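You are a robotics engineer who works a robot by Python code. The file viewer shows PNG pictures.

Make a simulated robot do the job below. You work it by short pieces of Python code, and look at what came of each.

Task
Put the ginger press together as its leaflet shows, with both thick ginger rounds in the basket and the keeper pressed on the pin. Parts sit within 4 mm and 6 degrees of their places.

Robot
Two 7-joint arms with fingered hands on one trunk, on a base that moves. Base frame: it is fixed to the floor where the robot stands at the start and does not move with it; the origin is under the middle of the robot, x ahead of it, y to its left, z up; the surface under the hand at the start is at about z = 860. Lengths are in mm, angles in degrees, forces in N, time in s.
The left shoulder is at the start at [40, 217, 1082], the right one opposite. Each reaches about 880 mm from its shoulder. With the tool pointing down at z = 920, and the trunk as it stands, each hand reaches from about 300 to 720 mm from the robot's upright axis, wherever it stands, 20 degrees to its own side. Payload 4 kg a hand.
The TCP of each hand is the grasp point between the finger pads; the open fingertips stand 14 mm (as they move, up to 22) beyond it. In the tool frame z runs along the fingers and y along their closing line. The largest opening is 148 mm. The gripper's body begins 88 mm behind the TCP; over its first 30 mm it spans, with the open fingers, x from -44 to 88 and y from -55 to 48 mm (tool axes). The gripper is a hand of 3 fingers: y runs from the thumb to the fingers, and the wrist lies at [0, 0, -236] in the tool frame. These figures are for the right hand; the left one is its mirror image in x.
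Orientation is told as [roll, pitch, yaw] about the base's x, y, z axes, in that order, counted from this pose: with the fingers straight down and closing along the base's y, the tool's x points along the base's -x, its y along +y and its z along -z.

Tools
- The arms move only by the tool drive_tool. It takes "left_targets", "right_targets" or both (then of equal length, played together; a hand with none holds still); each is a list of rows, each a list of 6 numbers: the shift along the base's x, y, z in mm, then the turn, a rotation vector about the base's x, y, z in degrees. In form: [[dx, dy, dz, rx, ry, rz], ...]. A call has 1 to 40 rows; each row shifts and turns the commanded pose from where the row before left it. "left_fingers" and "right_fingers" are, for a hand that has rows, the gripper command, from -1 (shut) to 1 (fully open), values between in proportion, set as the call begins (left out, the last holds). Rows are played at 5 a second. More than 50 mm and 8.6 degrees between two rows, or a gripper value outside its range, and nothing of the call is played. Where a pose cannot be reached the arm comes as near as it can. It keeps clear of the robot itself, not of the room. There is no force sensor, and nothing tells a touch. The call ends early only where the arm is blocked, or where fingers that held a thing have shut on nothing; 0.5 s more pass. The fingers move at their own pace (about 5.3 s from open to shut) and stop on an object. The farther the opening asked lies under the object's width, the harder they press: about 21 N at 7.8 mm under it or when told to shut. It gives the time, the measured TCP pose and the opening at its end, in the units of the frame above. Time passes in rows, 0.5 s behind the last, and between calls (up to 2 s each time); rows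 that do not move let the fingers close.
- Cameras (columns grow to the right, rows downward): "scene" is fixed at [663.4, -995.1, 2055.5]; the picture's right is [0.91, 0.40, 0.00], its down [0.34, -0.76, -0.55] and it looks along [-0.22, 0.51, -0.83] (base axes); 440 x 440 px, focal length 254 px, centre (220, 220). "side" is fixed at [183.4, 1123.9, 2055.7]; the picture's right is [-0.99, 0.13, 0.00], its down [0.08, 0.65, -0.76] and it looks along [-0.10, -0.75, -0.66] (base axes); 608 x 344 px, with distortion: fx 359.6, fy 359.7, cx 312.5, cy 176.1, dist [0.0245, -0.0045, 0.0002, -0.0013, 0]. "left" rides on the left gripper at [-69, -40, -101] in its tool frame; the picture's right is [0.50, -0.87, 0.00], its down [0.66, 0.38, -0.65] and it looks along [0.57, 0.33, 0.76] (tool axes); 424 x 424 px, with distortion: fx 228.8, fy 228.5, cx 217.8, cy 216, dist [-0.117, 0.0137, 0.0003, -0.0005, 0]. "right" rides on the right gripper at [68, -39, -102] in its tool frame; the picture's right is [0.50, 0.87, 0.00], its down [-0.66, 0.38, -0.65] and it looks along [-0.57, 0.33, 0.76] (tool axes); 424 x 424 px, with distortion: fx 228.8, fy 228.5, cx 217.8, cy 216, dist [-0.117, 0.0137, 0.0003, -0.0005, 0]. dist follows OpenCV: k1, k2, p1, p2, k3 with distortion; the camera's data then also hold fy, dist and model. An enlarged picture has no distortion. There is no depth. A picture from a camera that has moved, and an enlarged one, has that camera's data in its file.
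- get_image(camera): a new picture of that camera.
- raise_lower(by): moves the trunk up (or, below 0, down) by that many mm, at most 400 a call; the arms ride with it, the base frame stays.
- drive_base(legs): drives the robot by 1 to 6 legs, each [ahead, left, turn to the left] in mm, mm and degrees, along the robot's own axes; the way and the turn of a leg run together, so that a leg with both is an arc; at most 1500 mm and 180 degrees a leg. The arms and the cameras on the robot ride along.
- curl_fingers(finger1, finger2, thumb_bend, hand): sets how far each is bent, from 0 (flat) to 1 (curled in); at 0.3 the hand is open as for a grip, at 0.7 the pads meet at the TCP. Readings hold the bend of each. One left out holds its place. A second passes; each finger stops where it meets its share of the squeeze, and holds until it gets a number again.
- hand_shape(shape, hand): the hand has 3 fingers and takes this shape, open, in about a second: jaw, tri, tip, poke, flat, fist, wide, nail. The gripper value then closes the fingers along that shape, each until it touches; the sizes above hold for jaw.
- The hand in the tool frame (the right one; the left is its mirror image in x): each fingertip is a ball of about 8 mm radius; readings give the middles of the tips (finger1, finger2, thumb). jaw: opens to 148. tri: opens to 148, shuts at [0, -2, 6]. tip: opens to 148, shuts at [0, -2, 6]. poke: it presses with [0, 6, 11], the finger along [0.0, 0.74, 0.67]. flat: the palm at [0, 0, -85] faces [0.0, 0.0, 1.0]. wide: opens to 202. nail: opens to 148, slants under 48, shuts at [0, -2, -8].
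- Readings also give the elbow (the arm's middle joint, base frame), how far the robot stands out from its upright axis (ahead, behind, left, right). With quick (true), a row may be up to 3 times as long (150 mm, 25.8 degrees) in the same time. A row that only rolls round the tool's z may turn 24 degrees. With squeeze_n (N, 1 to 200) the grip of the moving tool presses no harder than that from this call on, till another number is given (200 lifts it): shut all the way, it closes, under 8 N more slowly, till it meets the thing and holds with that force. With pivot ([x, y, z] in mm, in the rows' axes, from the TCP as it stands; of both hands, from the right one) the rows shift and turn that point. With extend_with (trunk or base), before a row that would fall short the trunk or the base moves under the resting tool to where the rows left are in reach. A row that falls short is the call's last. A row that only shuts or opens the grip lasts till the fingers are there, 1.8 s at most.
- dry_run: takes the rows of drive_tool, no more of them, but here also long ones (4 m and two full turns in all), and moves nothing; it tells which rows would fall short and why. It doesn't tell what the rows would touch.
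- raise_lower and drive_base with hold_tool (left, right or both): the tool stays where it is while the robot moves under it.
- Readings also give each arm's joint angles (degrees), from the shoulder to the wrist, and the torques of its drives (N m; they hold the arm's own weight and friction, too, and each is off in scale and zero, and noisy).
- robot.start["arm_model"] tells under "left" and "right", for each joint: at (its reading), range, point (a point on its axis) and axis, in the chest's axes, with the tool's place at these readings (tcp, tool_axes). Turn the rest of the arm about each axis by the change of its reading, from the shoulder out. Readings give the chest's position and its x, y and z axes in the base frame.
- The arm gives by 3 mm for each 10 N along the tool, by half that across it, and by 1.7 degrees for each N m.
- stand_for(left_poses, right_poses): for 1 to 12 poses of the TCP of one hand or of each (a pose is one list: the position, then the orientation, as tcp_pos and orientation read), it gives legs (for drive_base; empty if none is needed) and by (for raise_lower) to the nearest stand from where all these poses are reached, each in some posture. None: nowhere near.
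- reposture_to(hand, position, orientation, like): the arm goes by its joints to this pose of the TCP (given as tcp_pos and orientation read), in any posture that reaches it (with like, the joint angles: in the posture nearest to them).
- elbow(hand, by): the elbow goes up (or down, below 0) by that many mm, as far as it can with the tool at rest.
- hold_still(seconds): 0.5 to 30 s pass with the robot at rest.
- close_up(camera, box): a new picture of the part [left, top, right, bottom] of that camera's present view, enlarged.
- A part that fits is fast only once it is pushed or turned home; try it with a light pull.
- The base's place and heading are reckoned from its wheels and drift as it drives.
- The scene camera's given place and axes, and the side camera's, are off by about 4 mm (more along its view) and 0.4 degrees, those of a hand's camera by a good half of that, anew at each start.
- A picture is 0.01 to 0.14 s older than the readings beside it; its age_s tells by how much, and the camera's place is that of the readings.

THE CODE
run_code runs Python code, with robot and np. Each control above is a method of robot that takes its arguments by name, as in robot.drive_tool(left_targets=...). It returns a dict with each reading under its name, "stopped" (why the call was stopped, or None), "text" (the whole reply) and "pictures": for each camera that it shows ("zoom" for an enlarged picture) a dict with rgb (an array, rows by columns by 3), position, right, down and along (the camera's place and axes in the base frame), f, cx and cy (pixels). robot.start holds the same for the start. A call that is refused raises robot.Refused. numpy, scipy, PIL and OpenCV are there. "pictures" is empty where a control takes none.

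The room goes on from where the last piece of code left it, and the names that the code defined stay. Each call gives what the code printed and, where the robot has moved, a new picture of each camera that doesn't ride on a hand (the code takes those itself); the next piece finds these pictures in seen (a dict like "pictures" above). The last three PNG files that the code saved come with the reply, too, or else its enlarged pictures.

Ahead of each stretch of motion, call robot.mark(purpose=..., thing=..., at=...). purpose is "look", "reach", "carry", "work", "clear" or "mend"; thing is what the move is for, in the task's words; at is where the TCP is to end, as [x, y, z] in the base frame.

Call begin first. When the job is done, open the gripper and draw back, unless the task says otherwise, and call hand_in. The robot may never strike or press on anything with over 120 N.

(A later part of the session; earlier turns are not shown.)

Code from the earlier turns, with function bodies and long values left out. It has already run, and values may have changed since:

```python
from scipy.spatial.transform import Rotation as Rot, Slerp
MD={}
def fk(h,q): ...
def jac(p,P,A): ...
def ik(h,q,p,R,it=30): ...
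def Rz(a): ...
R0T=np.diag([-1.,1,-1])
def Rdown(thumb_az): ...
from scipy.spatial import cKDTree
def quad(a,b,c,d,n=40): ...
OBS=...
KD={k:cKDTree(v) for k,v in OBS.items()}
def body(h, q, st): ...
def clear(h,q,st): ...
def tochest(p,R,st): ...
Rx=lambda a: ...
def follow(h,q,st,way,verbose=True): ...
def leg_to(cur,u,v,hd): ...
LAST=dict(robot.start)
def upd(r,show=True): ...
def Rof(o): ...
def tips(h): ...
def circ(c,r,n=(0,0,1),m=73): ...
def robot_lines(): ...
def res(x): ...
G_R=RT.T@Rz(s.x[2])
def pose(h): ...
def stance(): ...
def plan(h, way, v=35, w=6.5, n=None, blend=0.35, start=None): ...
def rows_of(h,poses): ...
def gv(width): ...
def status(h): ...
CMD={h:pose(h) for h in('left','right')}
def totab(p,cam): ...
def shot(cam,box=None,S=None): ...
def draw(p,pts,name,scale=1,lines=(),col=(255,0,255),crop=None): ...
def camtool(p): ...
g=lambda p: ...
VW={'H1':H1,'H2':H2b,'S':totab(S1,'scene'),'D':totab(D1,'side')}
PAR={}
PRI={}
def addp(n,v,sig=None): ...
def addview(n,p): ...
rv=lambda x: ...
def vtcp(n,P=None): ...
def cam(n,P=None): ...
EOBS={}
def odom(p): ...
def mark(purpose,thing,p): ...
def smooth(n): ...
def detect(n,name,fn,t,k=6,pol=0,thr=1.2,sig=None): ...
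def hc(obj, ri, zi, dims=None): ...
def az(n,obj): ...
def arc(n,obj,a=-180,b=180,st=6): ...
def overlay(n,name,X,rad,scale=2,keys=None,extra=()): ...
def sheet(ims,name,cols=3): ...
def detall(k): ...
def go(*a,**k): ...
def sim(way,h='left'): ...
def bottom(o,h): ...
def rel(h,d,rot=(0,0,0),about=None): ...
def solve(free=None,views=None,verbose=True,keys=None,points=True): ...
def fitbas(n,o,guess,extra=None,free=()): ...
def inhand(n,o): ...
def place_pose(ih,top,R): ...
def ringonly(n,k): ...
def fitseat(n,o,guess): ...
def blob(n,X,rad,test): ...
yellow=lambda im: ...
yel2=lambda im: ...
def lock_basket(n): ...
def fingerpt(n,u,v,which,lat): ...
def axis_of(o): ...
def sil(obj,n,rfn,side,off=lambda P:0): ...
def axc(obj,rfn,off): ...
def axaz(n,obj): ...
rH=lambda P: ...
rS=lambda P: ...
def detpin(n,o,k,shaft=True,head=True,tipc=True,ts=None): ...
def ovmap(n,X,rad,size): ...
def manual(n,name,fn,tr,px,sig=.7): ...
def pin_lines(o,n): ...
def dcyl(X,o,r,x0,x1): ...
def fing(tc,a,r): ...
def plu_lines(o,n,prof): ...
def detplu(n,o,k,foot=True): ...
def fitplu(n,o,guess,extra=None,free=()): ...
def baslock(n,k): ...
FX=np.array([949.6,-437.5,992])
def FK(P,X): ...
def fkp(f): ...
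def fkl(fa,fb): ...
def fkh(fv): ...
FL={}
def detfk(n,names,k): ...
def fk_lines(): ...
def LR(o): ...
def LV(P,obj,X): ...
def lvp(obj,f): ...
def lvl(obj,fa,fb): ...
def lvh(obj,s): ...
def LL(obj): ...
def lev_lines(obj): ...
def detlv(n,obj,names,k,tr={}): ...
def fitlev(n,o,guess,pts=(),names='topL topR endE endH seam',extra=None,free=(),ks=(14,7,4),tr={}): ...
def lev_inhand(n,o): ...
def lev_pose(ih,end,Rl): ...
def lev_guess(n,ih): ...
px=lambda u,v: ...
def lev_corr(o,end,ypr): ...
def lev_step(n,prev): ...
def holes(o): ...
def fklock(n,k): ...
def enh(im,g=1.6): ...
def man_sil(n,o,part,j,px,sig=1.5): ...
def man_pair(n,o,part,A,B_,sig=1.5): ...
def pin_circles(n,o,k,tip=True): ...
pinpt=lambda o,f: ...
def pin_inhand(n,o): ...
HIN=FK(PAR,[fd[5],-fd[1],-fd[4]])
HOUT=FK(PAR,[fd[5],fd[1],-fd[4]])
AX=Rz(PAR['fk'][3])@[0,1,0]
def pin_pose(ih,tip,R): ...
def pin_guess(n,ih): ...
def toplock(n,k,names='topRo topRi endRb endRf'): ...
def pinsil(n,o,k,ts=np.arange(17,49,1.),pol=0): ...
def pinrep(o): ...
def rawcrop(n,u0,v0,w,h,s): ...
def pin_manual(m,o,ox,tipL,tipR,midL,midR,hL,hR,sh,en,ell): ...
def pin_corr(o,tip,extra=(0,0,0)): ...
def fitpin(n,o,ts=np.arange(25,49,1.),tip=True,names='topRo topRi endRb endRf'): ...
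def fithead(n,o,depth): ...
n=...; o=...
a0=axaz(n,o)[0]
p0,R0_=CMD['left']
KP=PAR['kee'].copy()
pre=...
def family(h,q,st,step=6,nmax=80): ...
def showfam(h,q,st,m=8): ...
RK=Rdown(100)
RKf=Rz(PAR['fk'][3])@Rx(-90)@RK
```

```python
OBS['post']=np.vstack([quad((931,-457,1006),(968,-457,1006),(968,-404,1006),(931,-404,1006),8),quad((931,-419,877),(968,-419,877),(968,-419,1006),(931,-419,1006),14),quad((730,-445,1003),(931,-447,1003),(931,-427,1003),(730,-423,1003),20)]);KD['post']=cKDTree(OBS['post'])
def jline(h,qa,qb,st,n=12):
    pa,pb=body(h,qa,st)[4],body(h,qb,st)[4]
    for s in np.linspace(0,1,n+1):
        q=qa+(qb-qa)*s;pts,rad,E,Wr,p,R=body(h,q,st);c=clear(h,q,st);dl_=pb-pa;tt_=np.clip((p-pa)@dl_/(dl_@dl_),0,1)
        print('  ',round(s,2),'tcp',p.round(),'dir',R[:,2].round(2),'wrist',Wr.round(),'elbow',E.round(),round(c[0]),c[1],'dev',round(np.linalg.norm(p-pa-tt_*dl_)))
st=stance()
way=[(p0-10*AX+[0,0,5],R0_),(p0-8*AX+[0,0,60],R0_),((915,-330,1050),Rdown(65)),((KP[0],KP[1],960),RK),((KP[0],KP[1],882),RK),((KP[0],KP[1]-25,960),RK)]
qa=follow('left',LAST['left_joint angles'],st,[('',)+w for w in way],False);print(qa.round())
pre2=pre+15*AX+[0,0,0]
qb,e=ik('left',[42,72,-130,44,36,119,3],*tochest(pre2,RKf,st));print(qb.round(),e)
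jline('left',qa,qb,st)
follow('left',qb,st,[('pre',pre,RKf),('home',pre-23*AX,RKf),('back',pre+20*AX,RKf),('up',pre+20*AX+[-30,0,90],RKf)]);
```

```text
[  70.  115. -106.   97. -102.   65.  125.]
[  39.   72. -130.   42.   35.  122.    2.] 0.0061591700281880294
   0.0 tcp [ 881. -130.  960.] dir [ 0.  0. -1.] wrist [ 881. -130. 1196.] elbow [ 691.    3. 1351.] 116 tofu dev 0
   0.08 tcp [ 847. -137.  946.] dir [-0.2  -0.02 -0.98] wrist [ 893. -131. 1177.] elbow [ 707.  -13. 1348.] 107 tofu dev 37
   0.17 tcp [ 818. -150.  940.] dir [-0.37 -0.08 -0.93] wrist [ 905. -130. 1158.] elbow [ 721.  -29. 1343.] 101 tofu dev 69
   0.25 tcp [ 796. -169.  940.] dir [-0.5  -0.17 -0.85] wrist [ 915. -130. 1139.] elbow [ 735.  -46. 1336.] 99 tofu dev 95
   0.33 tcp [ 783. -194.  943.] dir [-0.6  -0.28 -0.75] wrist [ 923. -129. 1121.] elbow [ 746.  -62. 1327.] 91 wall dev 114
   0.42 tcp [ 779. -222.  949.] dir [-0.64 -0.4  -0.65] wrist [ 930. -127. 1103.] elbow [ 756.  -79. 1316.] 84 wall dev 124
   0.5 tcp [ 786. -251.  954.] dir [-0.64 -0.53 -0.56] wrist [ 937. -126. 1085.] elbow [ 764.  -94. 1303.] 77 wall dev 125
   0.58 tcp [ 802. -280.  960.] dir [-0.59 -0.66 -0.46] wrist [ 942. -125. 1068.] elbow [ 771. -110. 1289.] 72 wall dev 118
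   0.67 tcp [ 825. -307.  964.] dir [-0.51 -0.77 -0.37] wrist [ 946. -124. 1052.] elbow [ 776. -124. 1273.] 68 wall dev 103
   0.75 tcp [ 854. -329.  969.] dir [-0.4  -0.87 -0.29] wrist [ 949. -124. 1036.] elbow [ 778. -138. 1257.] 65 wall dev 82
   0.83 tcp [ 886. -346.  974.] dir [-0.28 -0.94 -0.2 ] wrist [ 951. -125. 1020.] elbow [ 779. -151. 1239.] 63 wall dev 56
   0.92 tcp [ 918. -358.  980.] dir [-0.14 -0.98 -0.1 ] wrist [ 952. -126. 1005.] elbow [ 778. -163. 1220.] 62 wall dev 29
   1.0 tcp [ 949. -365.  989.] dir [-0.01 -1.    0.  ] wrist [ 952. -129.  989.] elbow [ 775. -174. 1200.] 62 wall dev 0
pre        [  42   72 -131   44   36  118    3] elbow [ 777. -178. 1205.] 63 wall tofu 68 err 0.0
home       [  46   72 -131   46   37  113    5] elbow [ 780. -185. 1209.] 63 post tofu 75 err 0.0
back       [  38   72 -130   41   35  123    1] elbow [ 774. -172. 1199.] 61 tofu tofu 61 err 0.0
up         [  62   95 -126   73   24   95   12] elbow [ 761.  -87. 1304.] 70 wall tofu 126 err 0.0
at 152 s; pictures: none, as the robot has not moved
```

```python
mark('clear','pin',p0-10*AX+[0,0,65])
go('left',[(p0-10*AX+[0,0,2],R0_),(p0-10*AX+[0,0,62],R0_)],v=22)
mark('reach','keeper',(KP[0],KP[1],882))
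go('left',[((915,-330,1055),Rdown(65)),((KP[0]+1,KP[1]-.7,965),RK),((KP[0]+1,KP[1]-.7,906),RK)],v=32,width=34)
n='H54';addview(n,shot('left',[100,60,330,300],6));addview('S13',shot('scene'))
for k in(24,10,4):
    detect(n,'kee_t',hc('kee',0,2),arc(n,'kee',100,260,4),k);detect(n,'kee_b',hc('kee',0,1),arc(n,'kee',-80,80,4),k);solve(free=['v_'+n],views=[n],verbose=(k==4))
print(vtcp(n)[0],PAR['kee'])
sheet([overlay(n,None,PAR['kee'],35,600),overlay('S13',None,FX,50,600,extra=pin_lines('pin@53','S13'))],'p13.png')
```

```text
left t 153.9 tcp [ 948.8 -492.8 1058.4] off [0.4 0.4 0.8] [ 0.3  -0.07 -0.11] w 0.0 tips [[-6.3, 3.7, 7.0], [7.1, 3.4, 6.1], [0.3, -7.3, 6.5]] 
   q [75.8, 71.9, -73.5, 72.9, -128.2, 107.6, 57.9] elbow [ 800. -237. 1293.] tau [16.59, 2.64, 5.05, 0.52, 0.1, 0.08, -0.07] chest [166.3, -359.0, 1315.8] base [158.9, -355.5, -75.1]
left t 158.1 tcp [ 879.5 -105.   906.6] off [-2.1  1.1  0.6] [ 0.06  0.21 -0.38] w 36.1 tips [[-22.1, 11.8, 6.5], [22.9, 12.5, 5.7], [0.0, -24.7, 4.9]] 
   q [80.5, 113.4, -122.2, 89.5, -99.9, 57.6, 121.5] elbow [ 693.   -1. 1321.] tau [-3.12, 1.52, 3.46, -0.73, 0.09, 0.0, 0.06] chest [164.0, -356.7, 1317.7] base [158.9, -355.5, -75.1]
cost 3.9 92
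v_H54 [-0.28 -0.45  0.15 -0.01  0.01 -0.  ] +- [0.14 0.09 0.21 0.11 0.12 0.12]
[ 878.91920237 -105.21902062  905.87285175] [ 880.62111343 -105.32116002  881.08115077]
at 158 s; pictures: scene, side, p13.png
```

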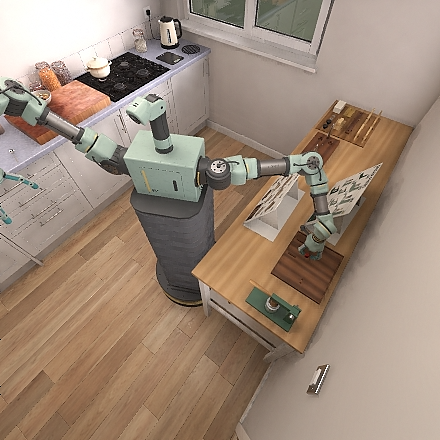

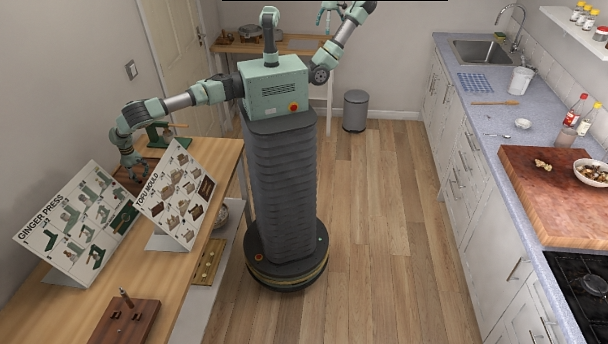

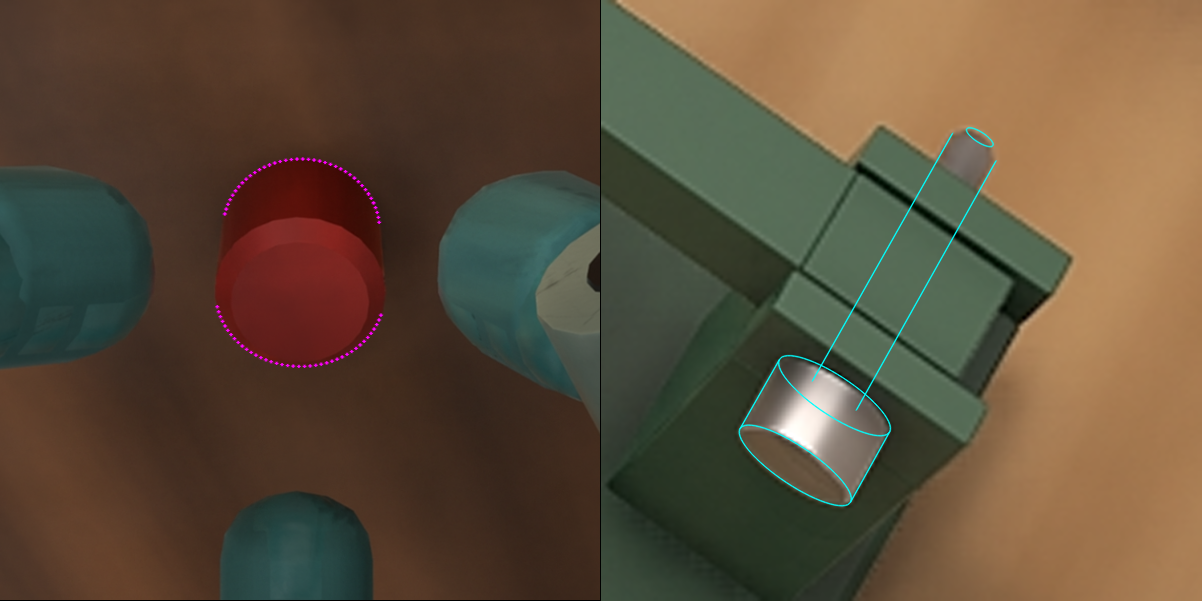

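```python
go('left',[rel('left',[1.3,0,-25.6])],v=11)
addview('H55',shot('left',[100,60,330,300],6))
go('left',width=0,hold=1,squeeze_n=12)
mark('carry','keeper',HOUT+AX*18)
go('left',[rel('left',[0,0,30]),rel('left',[0,-25,80])],v=20)
addview('H56',shot('left',[100,60,330,300],6));addview('D22',shot('side',[100,130,201,187]))
for k in [k for k in EOBS if k[1].startswith('kee')]:
    if k[0] not in('H26','H54','H2','H31'): del EOBS[k]
addp('kee_d',[9.9,16.3,1,8.0,-1],[2,3,.05,1,1])
def detkee(n,o,k,held=False):
    detect(n,'kee_t',hc(o,0,2),np.r_[arc(n,o,-24,25,4),arc(n,o,95,140,4),arc(n,o,220,265,4)],k,thr=.6);detect(n,'kee_b',hc(o,0,1),arc(n,o,-40,41,3),k,thr=.6);detect(n,'kee_c',hc(o,3,4),arc(n,o,-100,100,6),min(k,8),thr=.6)
for k in(14,8,4):
    for n in('H54','H55','H26'): detkee(n,'kee',k if n=='H55' else min(k,6))
    solve(free=['kee','kee_d','v_H54','v_H55'],verbose=(k==4))
n='H56';o='kee@56';addp(o,np.r_[vtcp(n)[0]+PAR['kee']-vtcp('H55')[0],0,0],[4,4,1.5,6,6])
for k in(24,12,6,4): detkee(n,o,k);solve(free=[o],views=[n],verbose=(k==4))
print(inhand(n,o),vtcp('H55')[0])
sheet([enh(overlay('H55',None,PAR['kee'],25,600)),enh(overlay(n,None,PAR[o][:3],25,600)),overlay('D22',None,PAR[o][:3],40,600)],'p14.png')
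```

```text
left t 159.6 tcp [ 882.4 -106.5  881.5] off [-0.6 -0.4  1.1] [ 0.08  0.12 -0.38] w 35.8 tips [[-22.1, 11.8, 6.5], [22.9, 12.5, 5.7], [0.0, -24.7, 4.9]] 
   q [83.6, 110.5, -129.1, 86.2, -96.9, 52.9, 121.9] elbow [ 704.  -12. 1312.] tau [-2.17, 1.24, 3.26, -0.28, 0.07, 0.02, 0.05] chest [164.0, -356.9, 1317.6] base [158.9, -355.5, -75.1]
left t 161.1 tcp [ 881.7 -106.6  880.8] off [-1.3 -0.6  0.4] [ 0.06  0.21 -0.38] w 16.8 tips [[-12.3, 7.4, 5.1], [11.8, 7.5, 4.9], [0.1, -15.4, 5.2]] 
   q [83.6, 110.5, -129.2, 86.3, -97.0, 52.8, 122.1] elbow [ 704.  -12. 1312.] tau [-2.44, 1.65, 3.95, -0.57, 0.15, 0.12, -0.01] chest [164.4, -356.9, 1317.6] base [158.9, -355.5, -75.1]
left t 163.0 tcp [ 881.9 -130.6  962.5] off [-1.   0.4  2.1] [ 0.08  0.12 -0.38] w 17.2 tips [[-11.1, 6.6, 5.6], [11.8, 7.5, 4.9], [0.1, -15.4, 5.2]] 
   q [74.0, 115.9, -107.4, 96.0, -104.2, 67.9, 123.0] elbow [ 685.    2. 1346.] tau [-3.84, 3.74, 4.36, -0.05, 0.13, 0.25, -0.01] chest [165.5, -357.0, 1316.0] base [158.9, -355.5, -75.1]
cost 20.7 402
kee [ 880.64 -105.35  880.93] +- [0.03 0.03 0.08]
kee_d [ 9.98 15.96  1.    7.98 -1.02] +- [0.02 0.09 0.05 0.02 0.09]
v_H54 [-0.27 -0.47  0.15 -0.01  0.02 -0.  ] +- [0.15 0.08 0.26 0.11 0.1  0.12]
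v_H55 [-0.44  0.02 -0.34  0.01  0.01  0.  ] +- [0.13 0.06 0.21 0.11 0.11 0.12]
cost 4.7 105
kee@56 [ 880.6  -128.77  963.45   -0.97    0.27] +- [0.11 0.05 0.19 0.26 0.17]
(array([-0.29809582, -1.5520315 , -1.40472023]), array([ 0.00543134, -0.01765016, -0.99982947])) [ 881.83110051 -106.18700248  880.65839789]
at 163 s; pictures: scene, side, p14.png
```

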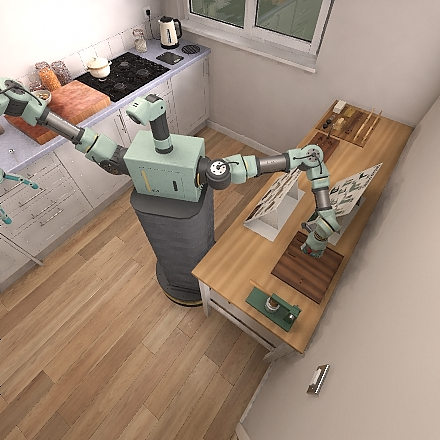

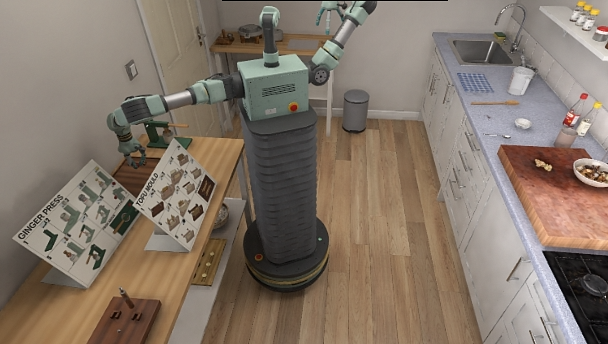

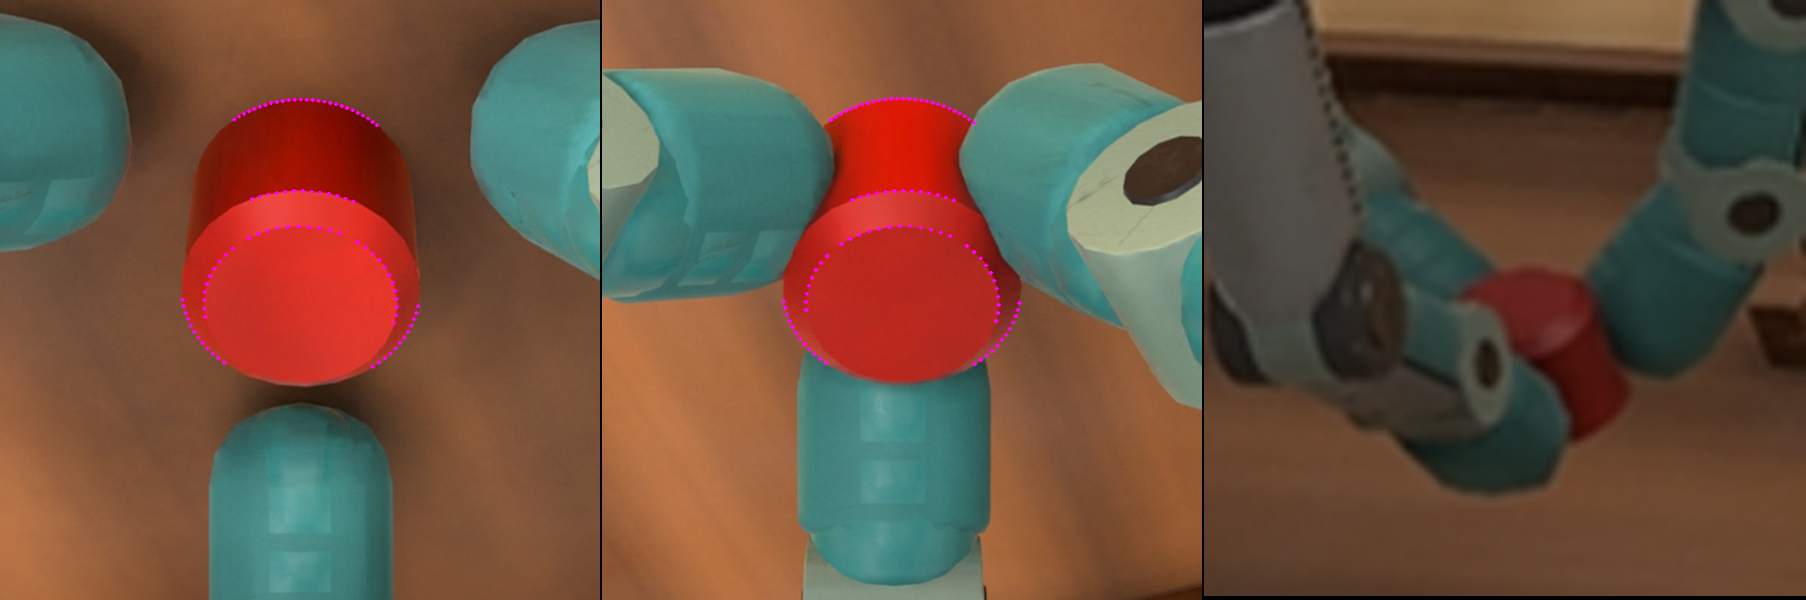

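```python
print(LAST.keys())
print(pose('left'))
print(pre2,RKf)
```

```text
dict_keys(['stopped', 'text', 'time_s', 'left_tcp_pos', 'left_orientation', 'left_gripper_width', 'left_shape', 'left_bend', 'left_fingertips', 'left_joint angles', 'left_joint torques', 'left_elbow', 'right_tcp_pos', 'right_orientation', 'right_gripper_width', 'right_shape', 'right_bend', 'right_fingertips', 'right_joint angles', 'right_joint torques', 'right_elbow', 'trunk travel left (down, up)', 'robot x, y, heading', 'stands out', 'chest position', 'chest axes', 'pictures', 'arm_model', 'cut short', 'stopped in leg 1', "left joints allow a turn about the tool's z of"])
(array([ 881.91770828, -130.57679625,  962.5       ]), array([[ 0.98593298,  0.16712901, -0.00201248],
       [ 0.16713201, -0.98593349,  0.00142908],
       [-0.00174533, -0.00174533, -0.99999695]]))
[ 948.53016971 -364.60505466  989.02641989] [[ 0.98472268  0.17363318 -0.0131438 ]
 [-0.01294411 -0.0022824  -0.99991362]
 [-0.17364818  0.98480775 -0.        ]]
at 163 s; pictures: none, as the robot has not moved
```

```python
pt=np.array([949.1,-364.6,990.0])
ori=Rot.from_matrix(G_R.T@RKf@R0T.T).as_euler('xyz',degrees=True)
print(odom(pt),ori, np.abs(G_R@Rof(ori)-RKf).max())
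mark('carry','keeper',pt)
r=robot.reposture_to(hand='left',position=odom(pt),orientation=[float(x) for x in ori],like=[39,72,-130,42,35,122,2])
upd(r)
CMD['left']=(pt.copy(),RKf.copy())
print(pose('left'))
```

```text
[868.7, -537.6, 990.0] [ 90.         -10.         168.32576957] 1.681326518981896e-16
time_s: 167.7
left_tcp_pos: [867.6, -537.2, 990.6]
left_orientation: [90.1, -10.0, 168.2]
left_gripper_width: 17.3
left_shape: jaw
left_bend: [0.67, 0.67, 0.65]
left_fingertips: [[-13.1, 5.7, 5.2], [11.8, 7.5, 4.9], [0.1, -15.4, 5.2]]
left_joint angles: [33.7, 72.7, -120.7, 39.8, 32.1, 120.3, 4.3]
left_joint torques: [5.88, 10.08, 1.74, -2.91, 0.58, 1.14, -0.03]
left_elbow: [728.7, -310.6, 1196.2]
right_tcp_pos: [-140.0, -809.1, 1402.9]
right_orientation: [0.0, 0.0, -75.3]
right_gripper_width: 148.1
right_shape: jaw
right_bend: [0.3, 0.3, 0.3]
right_fingertips: [[71.0, 41.1, 6.2], [-71.8, 40.9, 5.3], [-0.3, -81.6, 5.6]]
right_joint angles: [-4.1, 136.9, 17.4, 92.2, -82.4, 118.3, 64.4]
right_joint torques: [6.97, 11.49, 4.97, -3.8, -0.06, 0.11, -0.05]
right_elbow: [-258.5, -557.5, 1590.1]
trunk travel left (down, up): [-487.0, 19.0]
robot x, y, heading: [158.9, -355.5, -75.1]
stands out: [445.0, 276.0, 795.0, 533.0]
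chest position: [163.9, -356.8, 1316.6]
chest axes: [[0.256, -0.9667, -0.0023], [0.9667, 0.256, -0.001], [0.0015, -0.002, 1.0]]
(array([ 947.91408542, -364.40822743,  990.6       ]), array([[ 0.9846919 ,  0.17365426, -0.01503561],
       [-0.01510564, -0.0009184 , -0.99988548],
       [-0.17364818,  0.98480625,  0.00171881]]))
at 168 s; pictures: scene, side
```

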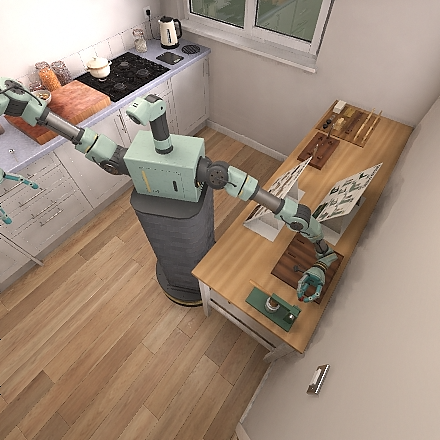

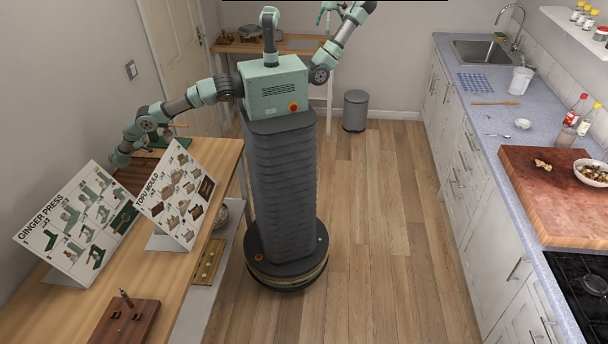

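```python
addview('H57',shot('left',[0,0,424,360],6))
addview('S14',shot('scene',[255,265,338,348],6))
addview('D23',shot('side',[120,100,221,170],6))
from PIL import Image
for n,f in (('H57','p15.png'),('S14','p16.png'),('D23','p17.png')):
    im=Image.fromarray(VW[n]['rgb']); print(im.size)
    im=im.resize((1100,int(1100*im.size[1]/im.size[0])),Image.LANCZOS); im.save(f)
```

```text
(2544, 2160)
(498, 498)
(606, 420)
at 168 s; pictures: p15.png, p16.png, p17.png
```

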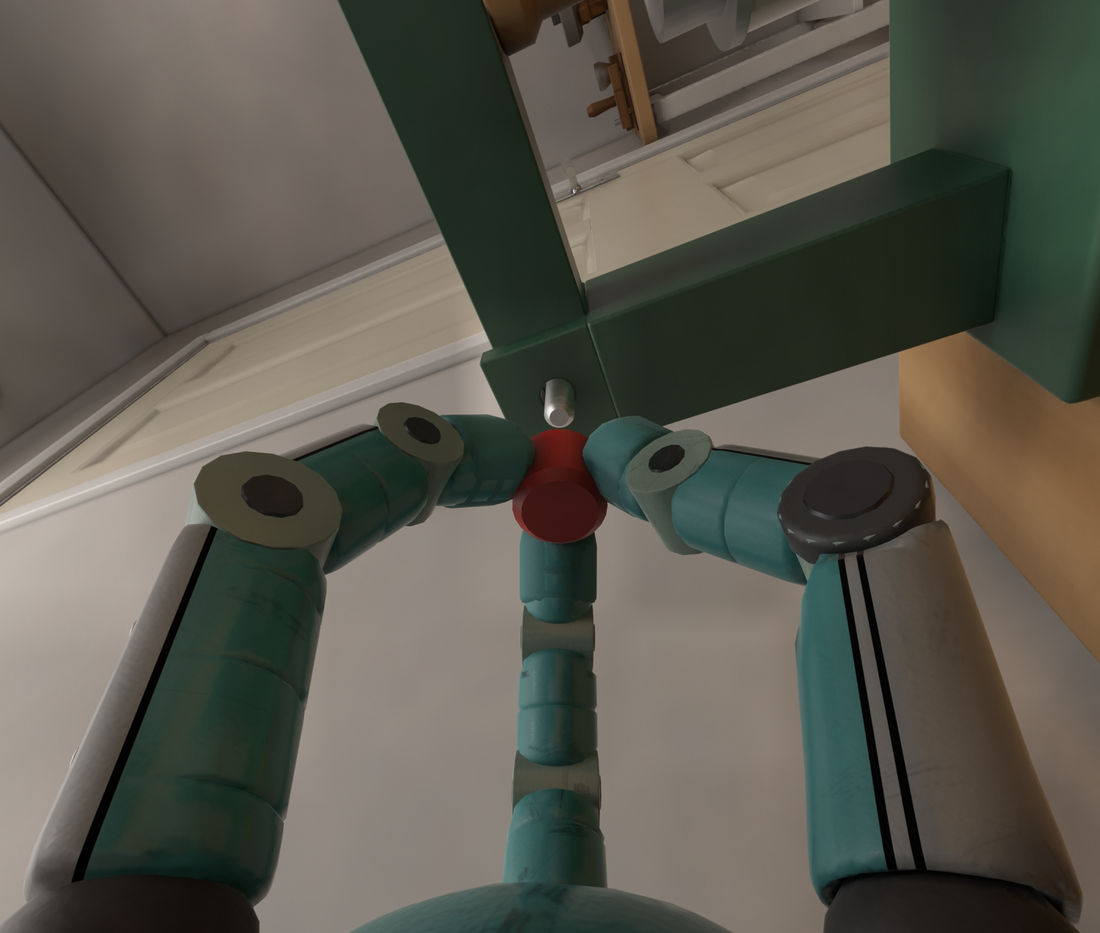

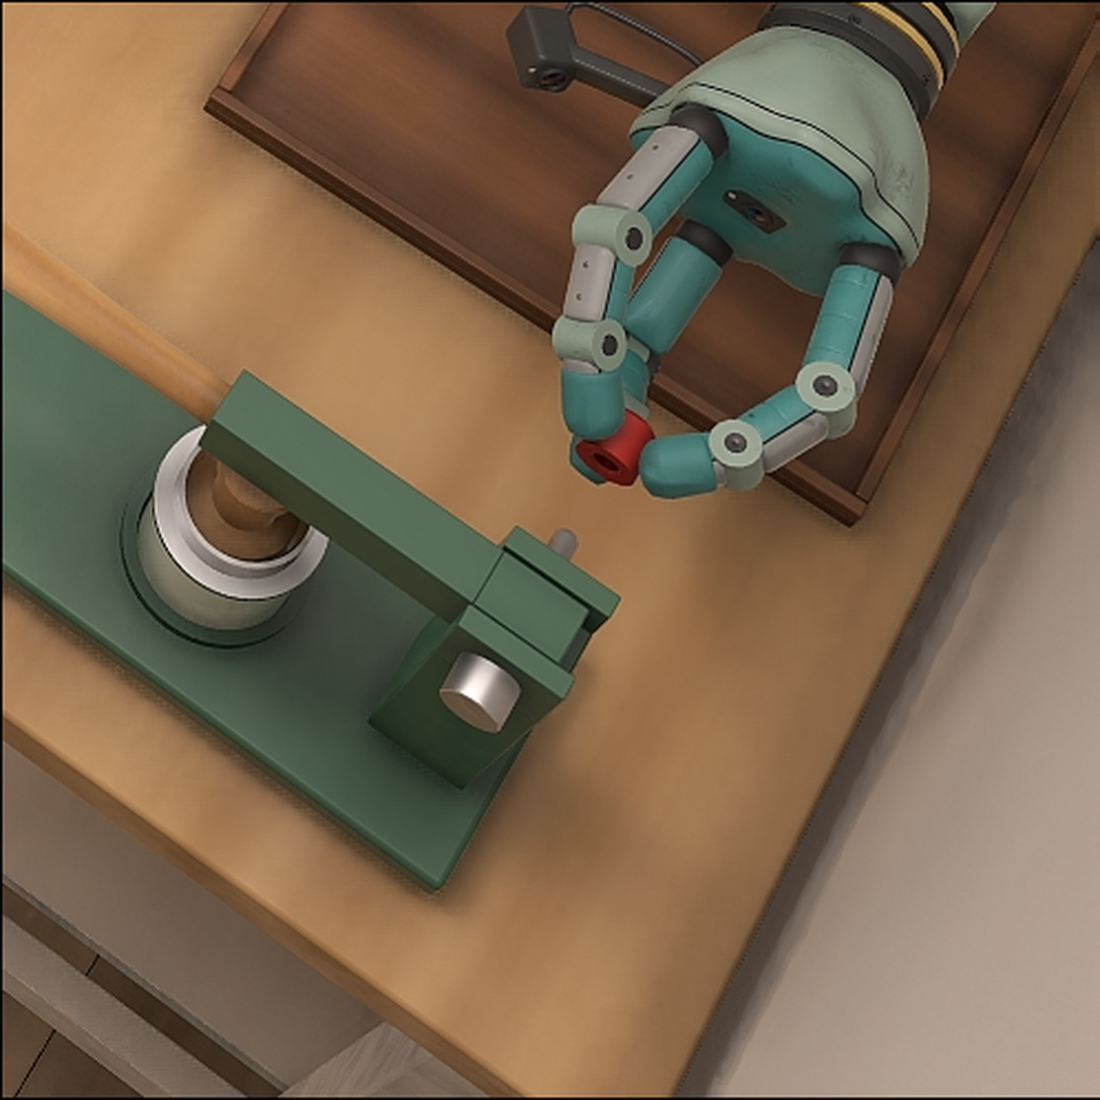

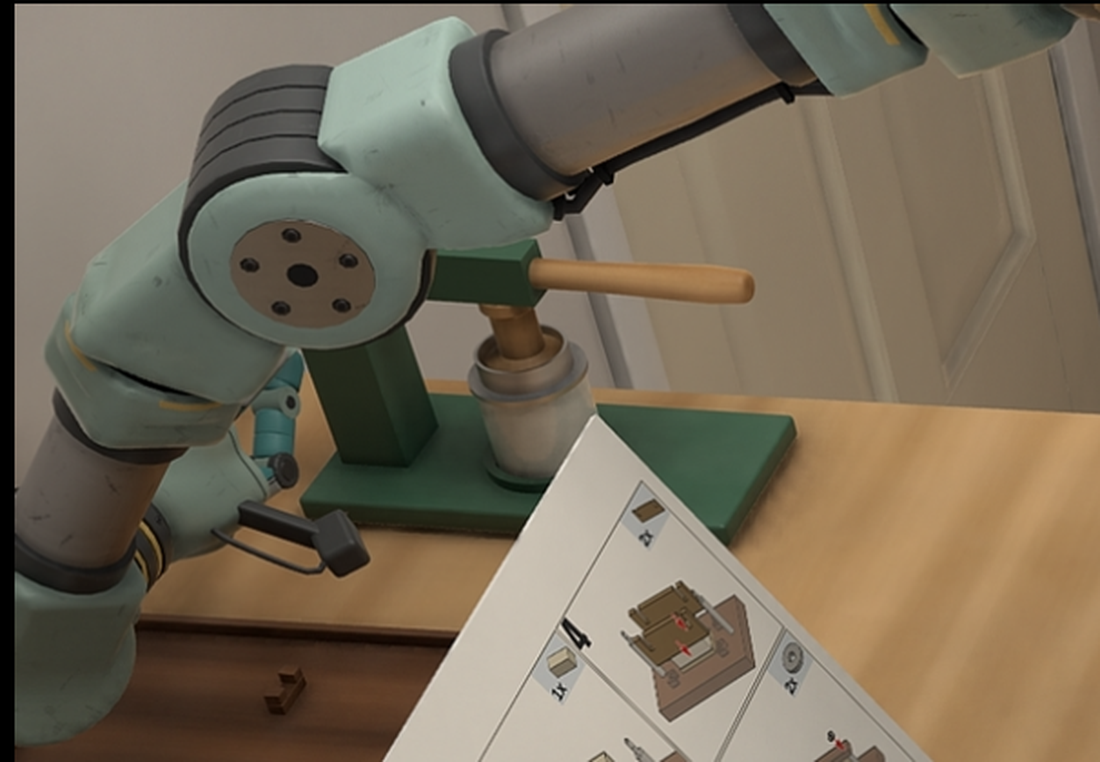

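```python
print(FL.keys())
KREF=np.array([-0.30,-1.55,-1.40]);KDIR=np.array([0.005,-0.018,-1.0])
def kinit(n,o):
    t,R=vtcp(n);a=R@KDIR;addp(o,[*(t+R@KREF),np.degrees(np.arctan2(a[1],a[0])),np.degrees(np.arcsin(a[2]/np.linalg.norm(a)))])
cst=lambda v:(lambda P:v)
def k_lines(o,n):
    T_=np.arange(0,361,6.)
    return [sil(o,n,cst(9.98),s)(PAR,np.array([-15.96,-1.])) for s in(1,-1)]+[axc(o,cst(r),cst(x))(PAR,T_) for r,x in[(9.98,-15.96),(9.98,-1.),(7.98,1.02),(4.5,-15.96)]]
kinit('H57','kh@57');addp('pin@57',PAR['pin@53'].copy())
X=np.array([947.6,-395,989.])
ims=[overlay(n,None,X,45,900,keys=['zz'],extra=fk_lines()+pin_lines('pin@57',n)+k_lines('kh@57',n)) for n in('H57','S14')]
sheet(ims,'p18.png')
ims=[overlay(n,None,X,32,900,keys=['zz']) for n in('H57','S14')]
sheet([enh(i) if False else i for i in ims],'p19.png')
```

```text
dict_keys(['topLo', 'verLob', 'verLof', 'holeLo', 'topLi', 'verLib', 'verLif', 'holeLi', 'endLb', 'endLf', 'topRo', 'verRob', 'verRof', 'holeRo', 'topRi', 'verRib', 'verRif', 'holeRi', 'endRb', 'endRf'])
at 168 s; pictures: p18.png, p19.png
```

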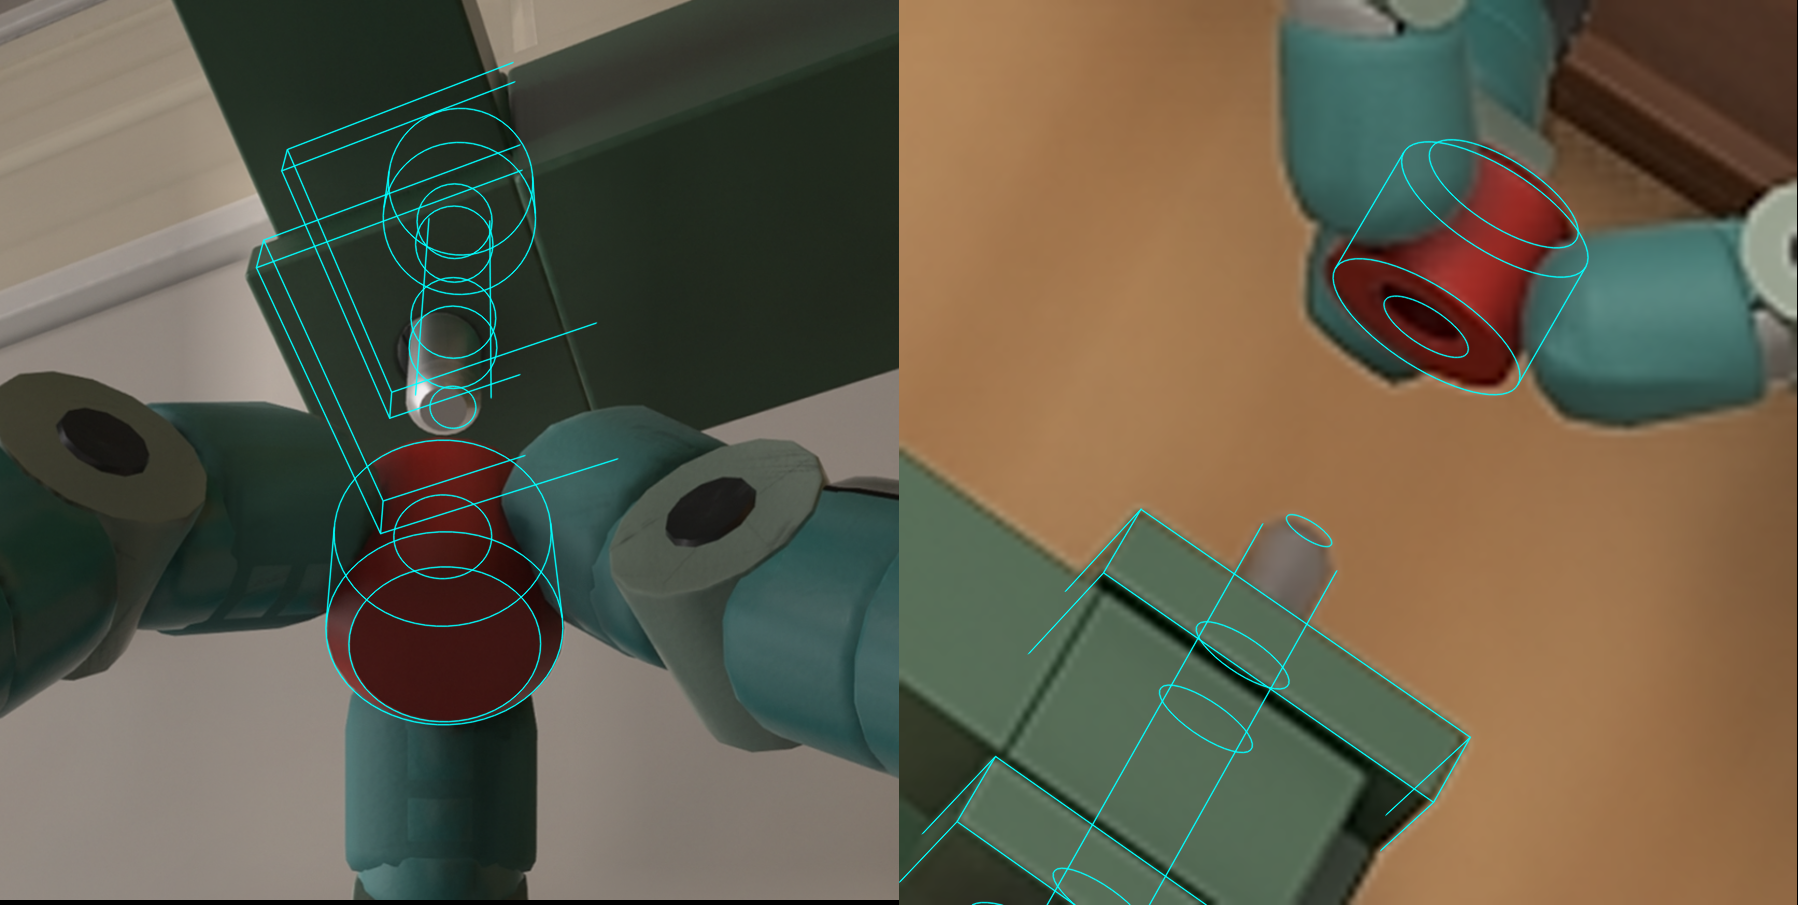

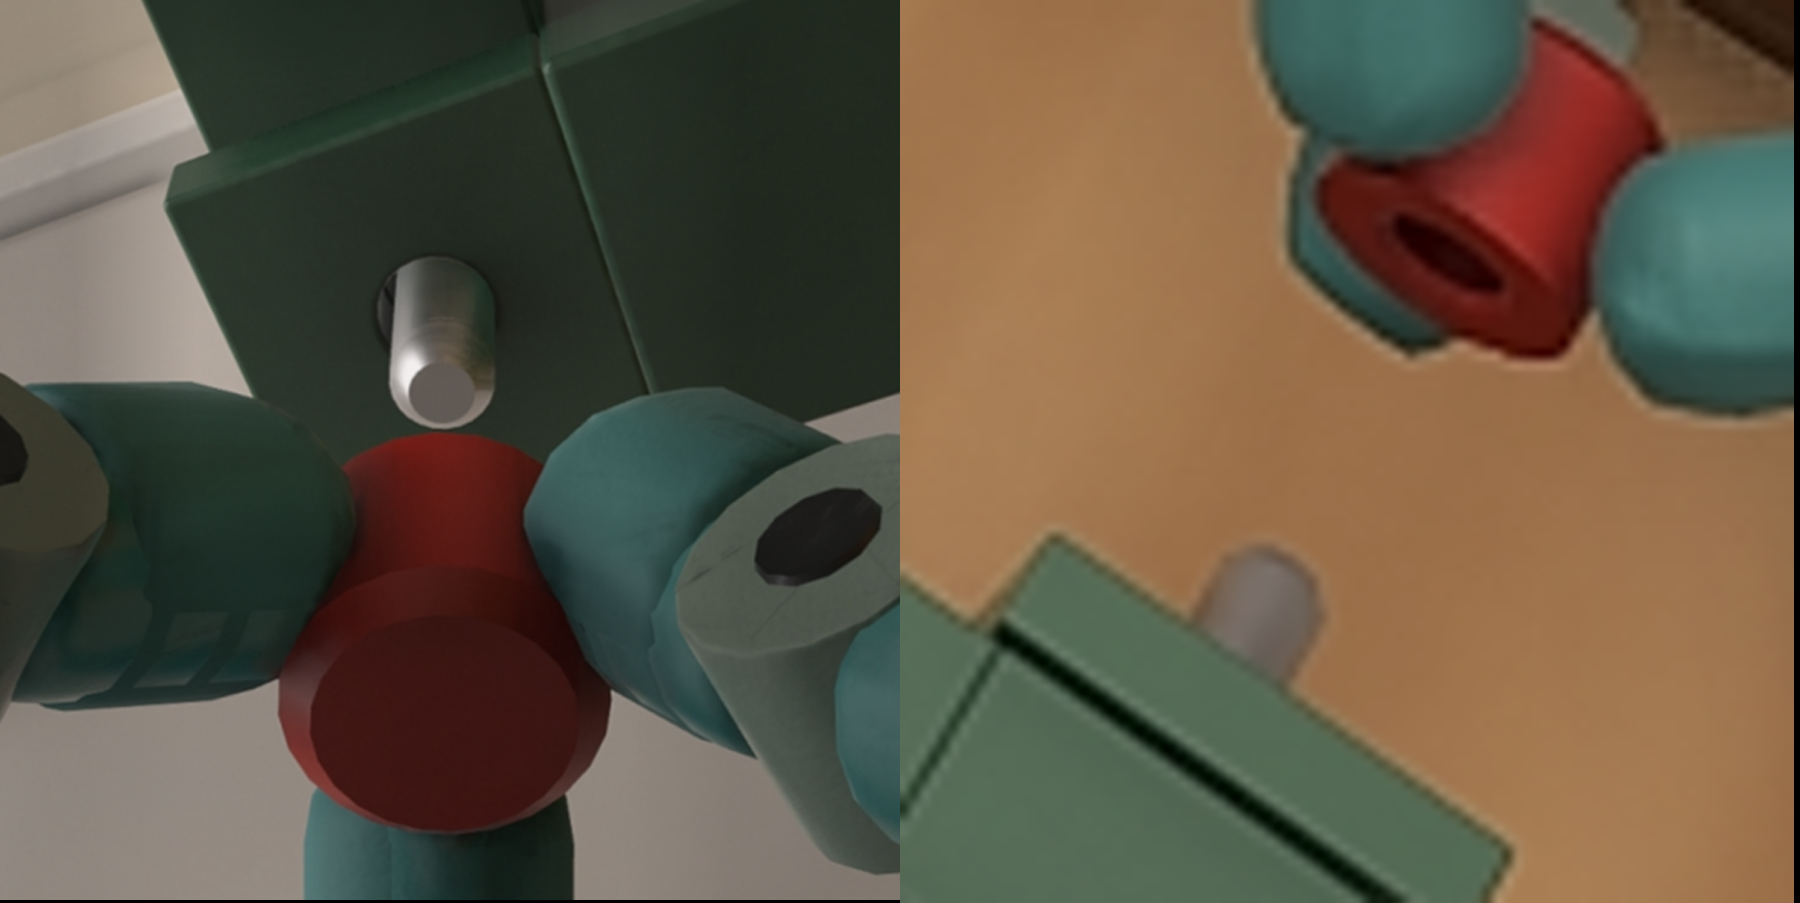

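```python
def aarc(n,o,a0,a1,st):
    a,b,c=axis_of(PAR[o]);w=cam(n)['position']-PAR[o][:3];return np.degrees(np.arctan2(w@c,w@b))+np.arange(a0,a1,st)
addp('kb_r',[4.5],[.5])
PRI['v_H57']=(np.zeros(6),np.array([1.2,1.2,1.2,.25,.25,.25]))
def detk_hand(n,o,k):
    detect(n,'kh_face',axc(o,cst(7.98),cst(1.02)),aarc(n,o,-120,121,6),k,thr=.5)
    detect(n,'kh_ch',axc(o,cst(9.98),cst(-1.)),np.r_[aarc(n,o,-35,36,5),aarc(n,o,95,140,4),aarc(n,o,220,265,4)],k,thr=.5)
    detect(n,'kh_m',axc(o,cst(9.98),cst(-15.96)),aarc(n,o,-36,37,3),k,thr=.6)
def detk_scene(n,o,k):
    detect(n,'kh_m',axc(o,cst(9.98),cst(-15.96)),aarc(n,o,90,271,7),k,thr=.6)
    detect(n,'kh_bore',axc(o,lambda P:P['kb_r'][0],cst(-15.96)),aarc(n,o,0,360,15),k,thr=.6)
def detpin_hand(n,o,k):
    pinsil(n,o,k,np.arange(41,50,.75))
    detect(n,'pin_face',axc(o,cst(2.5),lambda P:P['pin_d'][3]),np.arange(0,360,15.),min(k,4),thr=.6)
# start from the visible shift
c=cam('H57');PAR['v_H57'][:3]+=c['right']*1.0-c['down']*0.6
for k in(7,4,3):
    detfk('H57','verLof',k);detect('H57','fk_topLo',FL['topLo'],np.linspace(.05,.95,30),k,thr=.7)
    fn,t,uv,nr,s=EOBS[('H57','fk_topLo')];m=fn(PAR,t)[:,0]<951;EOBS[('H57','fk_topLo')]=(fn,t[m],uv[m],nr[m],s)
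    detpin_hand('H57','pin@57',k);detk_hand('H57','kh@57',k)
    kk=min(k,3);detk_scene('S14','kh@57',kk);pinsil('S14','pin@57',kk,np.arange(44,50,1.));detfk('S14','topLo topRo endLb endLf endRb',kk)
    for sd in(1,-1): detect('S14',f'pin_h{sd}',sil('pin@57','S14',rH,sd),np.arange(-12,-1,1.),kk,thr=.8)
    detect('S14','pin_hb',axc('pin@57',rH,lambda P:-P['pin_d'][1]),aarc('S14','pin@57',100,261,8),kk)
    detect('S14','pin_hf',axc('pin@57',rH,cst(0.)),aarc('S14','pin@57',-80,81,8),kk)
    solve(free=['v_H57','kh@57','pin@57','kb_r'],views=['H57','S14'],verbose=(k==3))
ims=[overlay(n,None,X+[0,-12*(n=='S14'),0],40+30*(n=='S14'),900) for n in('H57','S14')]
sheet(ims,'p20.png')
def krep(o,pn):
    a=axis_of(PAR[o])[0];m=PAR[o][:3]-15.96*a;ap=axis_of(PAR[pn])[0];tp=PAR[pn][:3]+ap*PAR['pin_d'][3];Rk=Rz(PAR['fk'][3])
    print('mouth',m.round(2),'tip',tp.round(2),'mouth-tip (fork axes)',((m-tp)@Rk).round(2),'mouth-HOUT',((m-HOUT)@Rk).round(2),'shoulder-HIN',((PAR[pn][:3]-HIN)@Rk).round(2));return m,tp
krep('kh@57','pin@57')
t,R=vtcp('H57');print('in hand',(R.T@(PAR['kh@57'][:3]-t)).round(2),(R.T@axis_of(PAR['kh@57'])[0]).round(3))
```

```text
cost 47.8 312
v_H57 [-0.32  0.47 -1.6   0.12  0.05  0.06] +- [0.22 0.4  0.27 0.22 0.15 0.2 ]
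kh@57 [ 947.22 -361.87  987.51   88.54   -1.45] +- [0.18 0.21 0.27 0.26 0.6 ]
pin@57 [ 947.36 -456.72  988.04   89.82    0.28] +- [0.09 0.16 0.28 0.14 0.34]
kb_r [4.11] +- [0.25]
mouth [ 946.82 -377.82  987.91] tip [ 947.53 -404.38  988.29] mouth-tip (fork axes) [-1.06 26.54 -0.38] mouth-HOUT [-1.54 41.26 -1.12] shoulder-HIN [ 0.05 -0.36 -0.99]
in hand [-0.77 -1.78 -2.28] [ 0.015 -0.023 -1.   ]
at 168 s; pictures: p20.png
```

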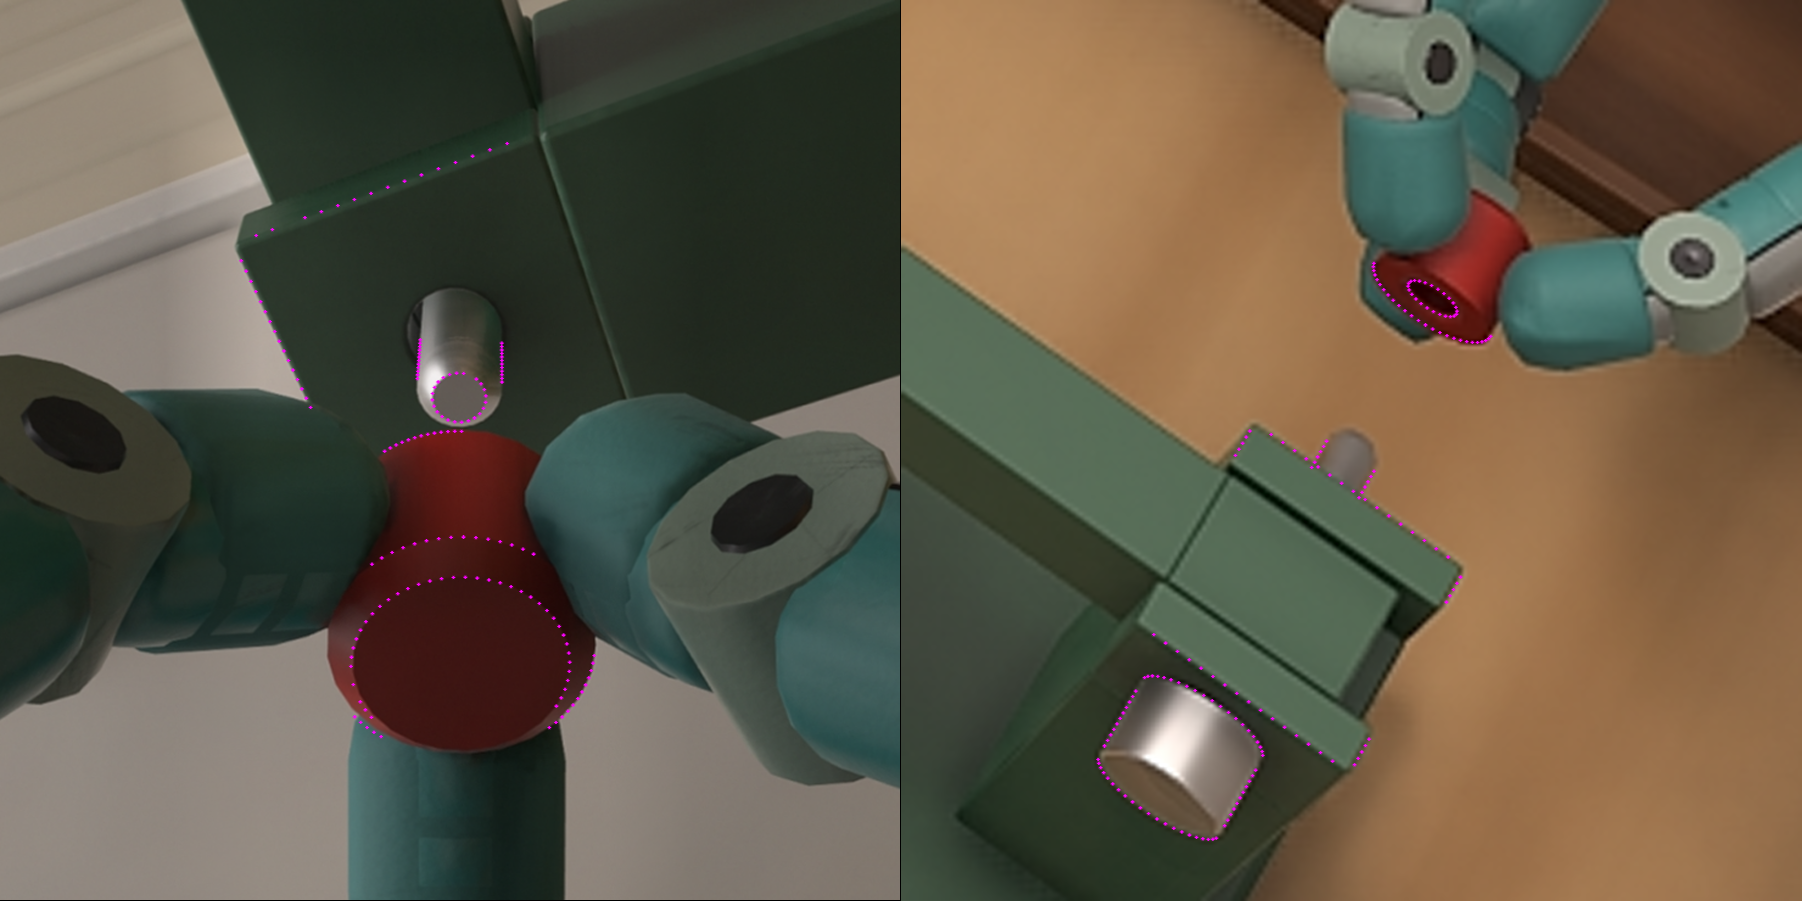

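```python
m,tp=krep('kh@57','pin@57')
d=tp+AX*2.0-m
tg=rel('left',d,rot=(1.2,0,0.9),about=m)
print(d,tg[0])
mark('carry','keeper',tg[0])
r=go('left',way=[tg],n=6)
addview('H58',shot('left',[100,60,330,300],6))
addview('S15',shot('scene',[255,265,338,348],6))
print(pose('left')[0])
t,R=vtcp('H57');KREF=R.T@(PAR['kh@57'][:3]-t);KDIR=R.T@axis_of(PAR['kh@57'])[0]
PRI['v_H58']=(PAR['v_H57'].copy(),np.array([.6,.6,.6,.12,.12,.12]));PAR['v_H58']=PAR['v_H57'].copy()
kinit('H58','kh@58');addp('pin@58',PAR['pin@57'].copy())
X=np.array([947.6,-412,989.])
ims=[overlay(n,None,X+[0,-18*(n=='S15'),0],36+20*(n=='S15'),900,keys=['zz'],extra=fk_lines()+pin_lines('pin@58',n)+k_lines('kh@58',n)) for n in('H58','S15')]
sheet(ims,'p21.png')
ims=[overlay(n,None,X+[0,-18*(n=='S15'),0],36+20*(n=='S15'),900,keys=['zz']) for n in('H58','S15')]
sheet(ims,'p22.png')
```

```text
mouth [ 946.82 -377.82  987.91] tip [ 947.53 -404.38  988.29] mouth-tip (fork axes) [-1.06 26.54 -0.38] mouth-HOUT [-1.54 41.26 -1.12] shoulder-HIN [ 0.05 -0.36 -0.99]
[  0.73581776 -24.55477511   0.37882677] [ 949.62546487 -389.19847999  990.65929729]
left t 169.3 tcp [ 950.  -390.7  991.3] off [ 0.4 -1.5  0.6] [-0.02  0.1   0.17] w 17.3 tips [[-13.1, 5.7, 5.2], [12.2, 5.9, 5.1], [0.1, -15.4, 5.2]] 
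   q [39.6, 75.1, -120.3, 47.1, 33.6, 109.6, 7.4] elbow [ 776. -167. 1218.] tau [7.68, 10.47, 1.54, -2.08, 0.61, 0.92, -0.06] chest [163.9, -356.8, 1316.6] base [158.9, -355.5, -75.1]
[ 950.03039331 -390.683144    991.3       ]
at 169 s; pictures: scene, side, p21.png, p22.png
```

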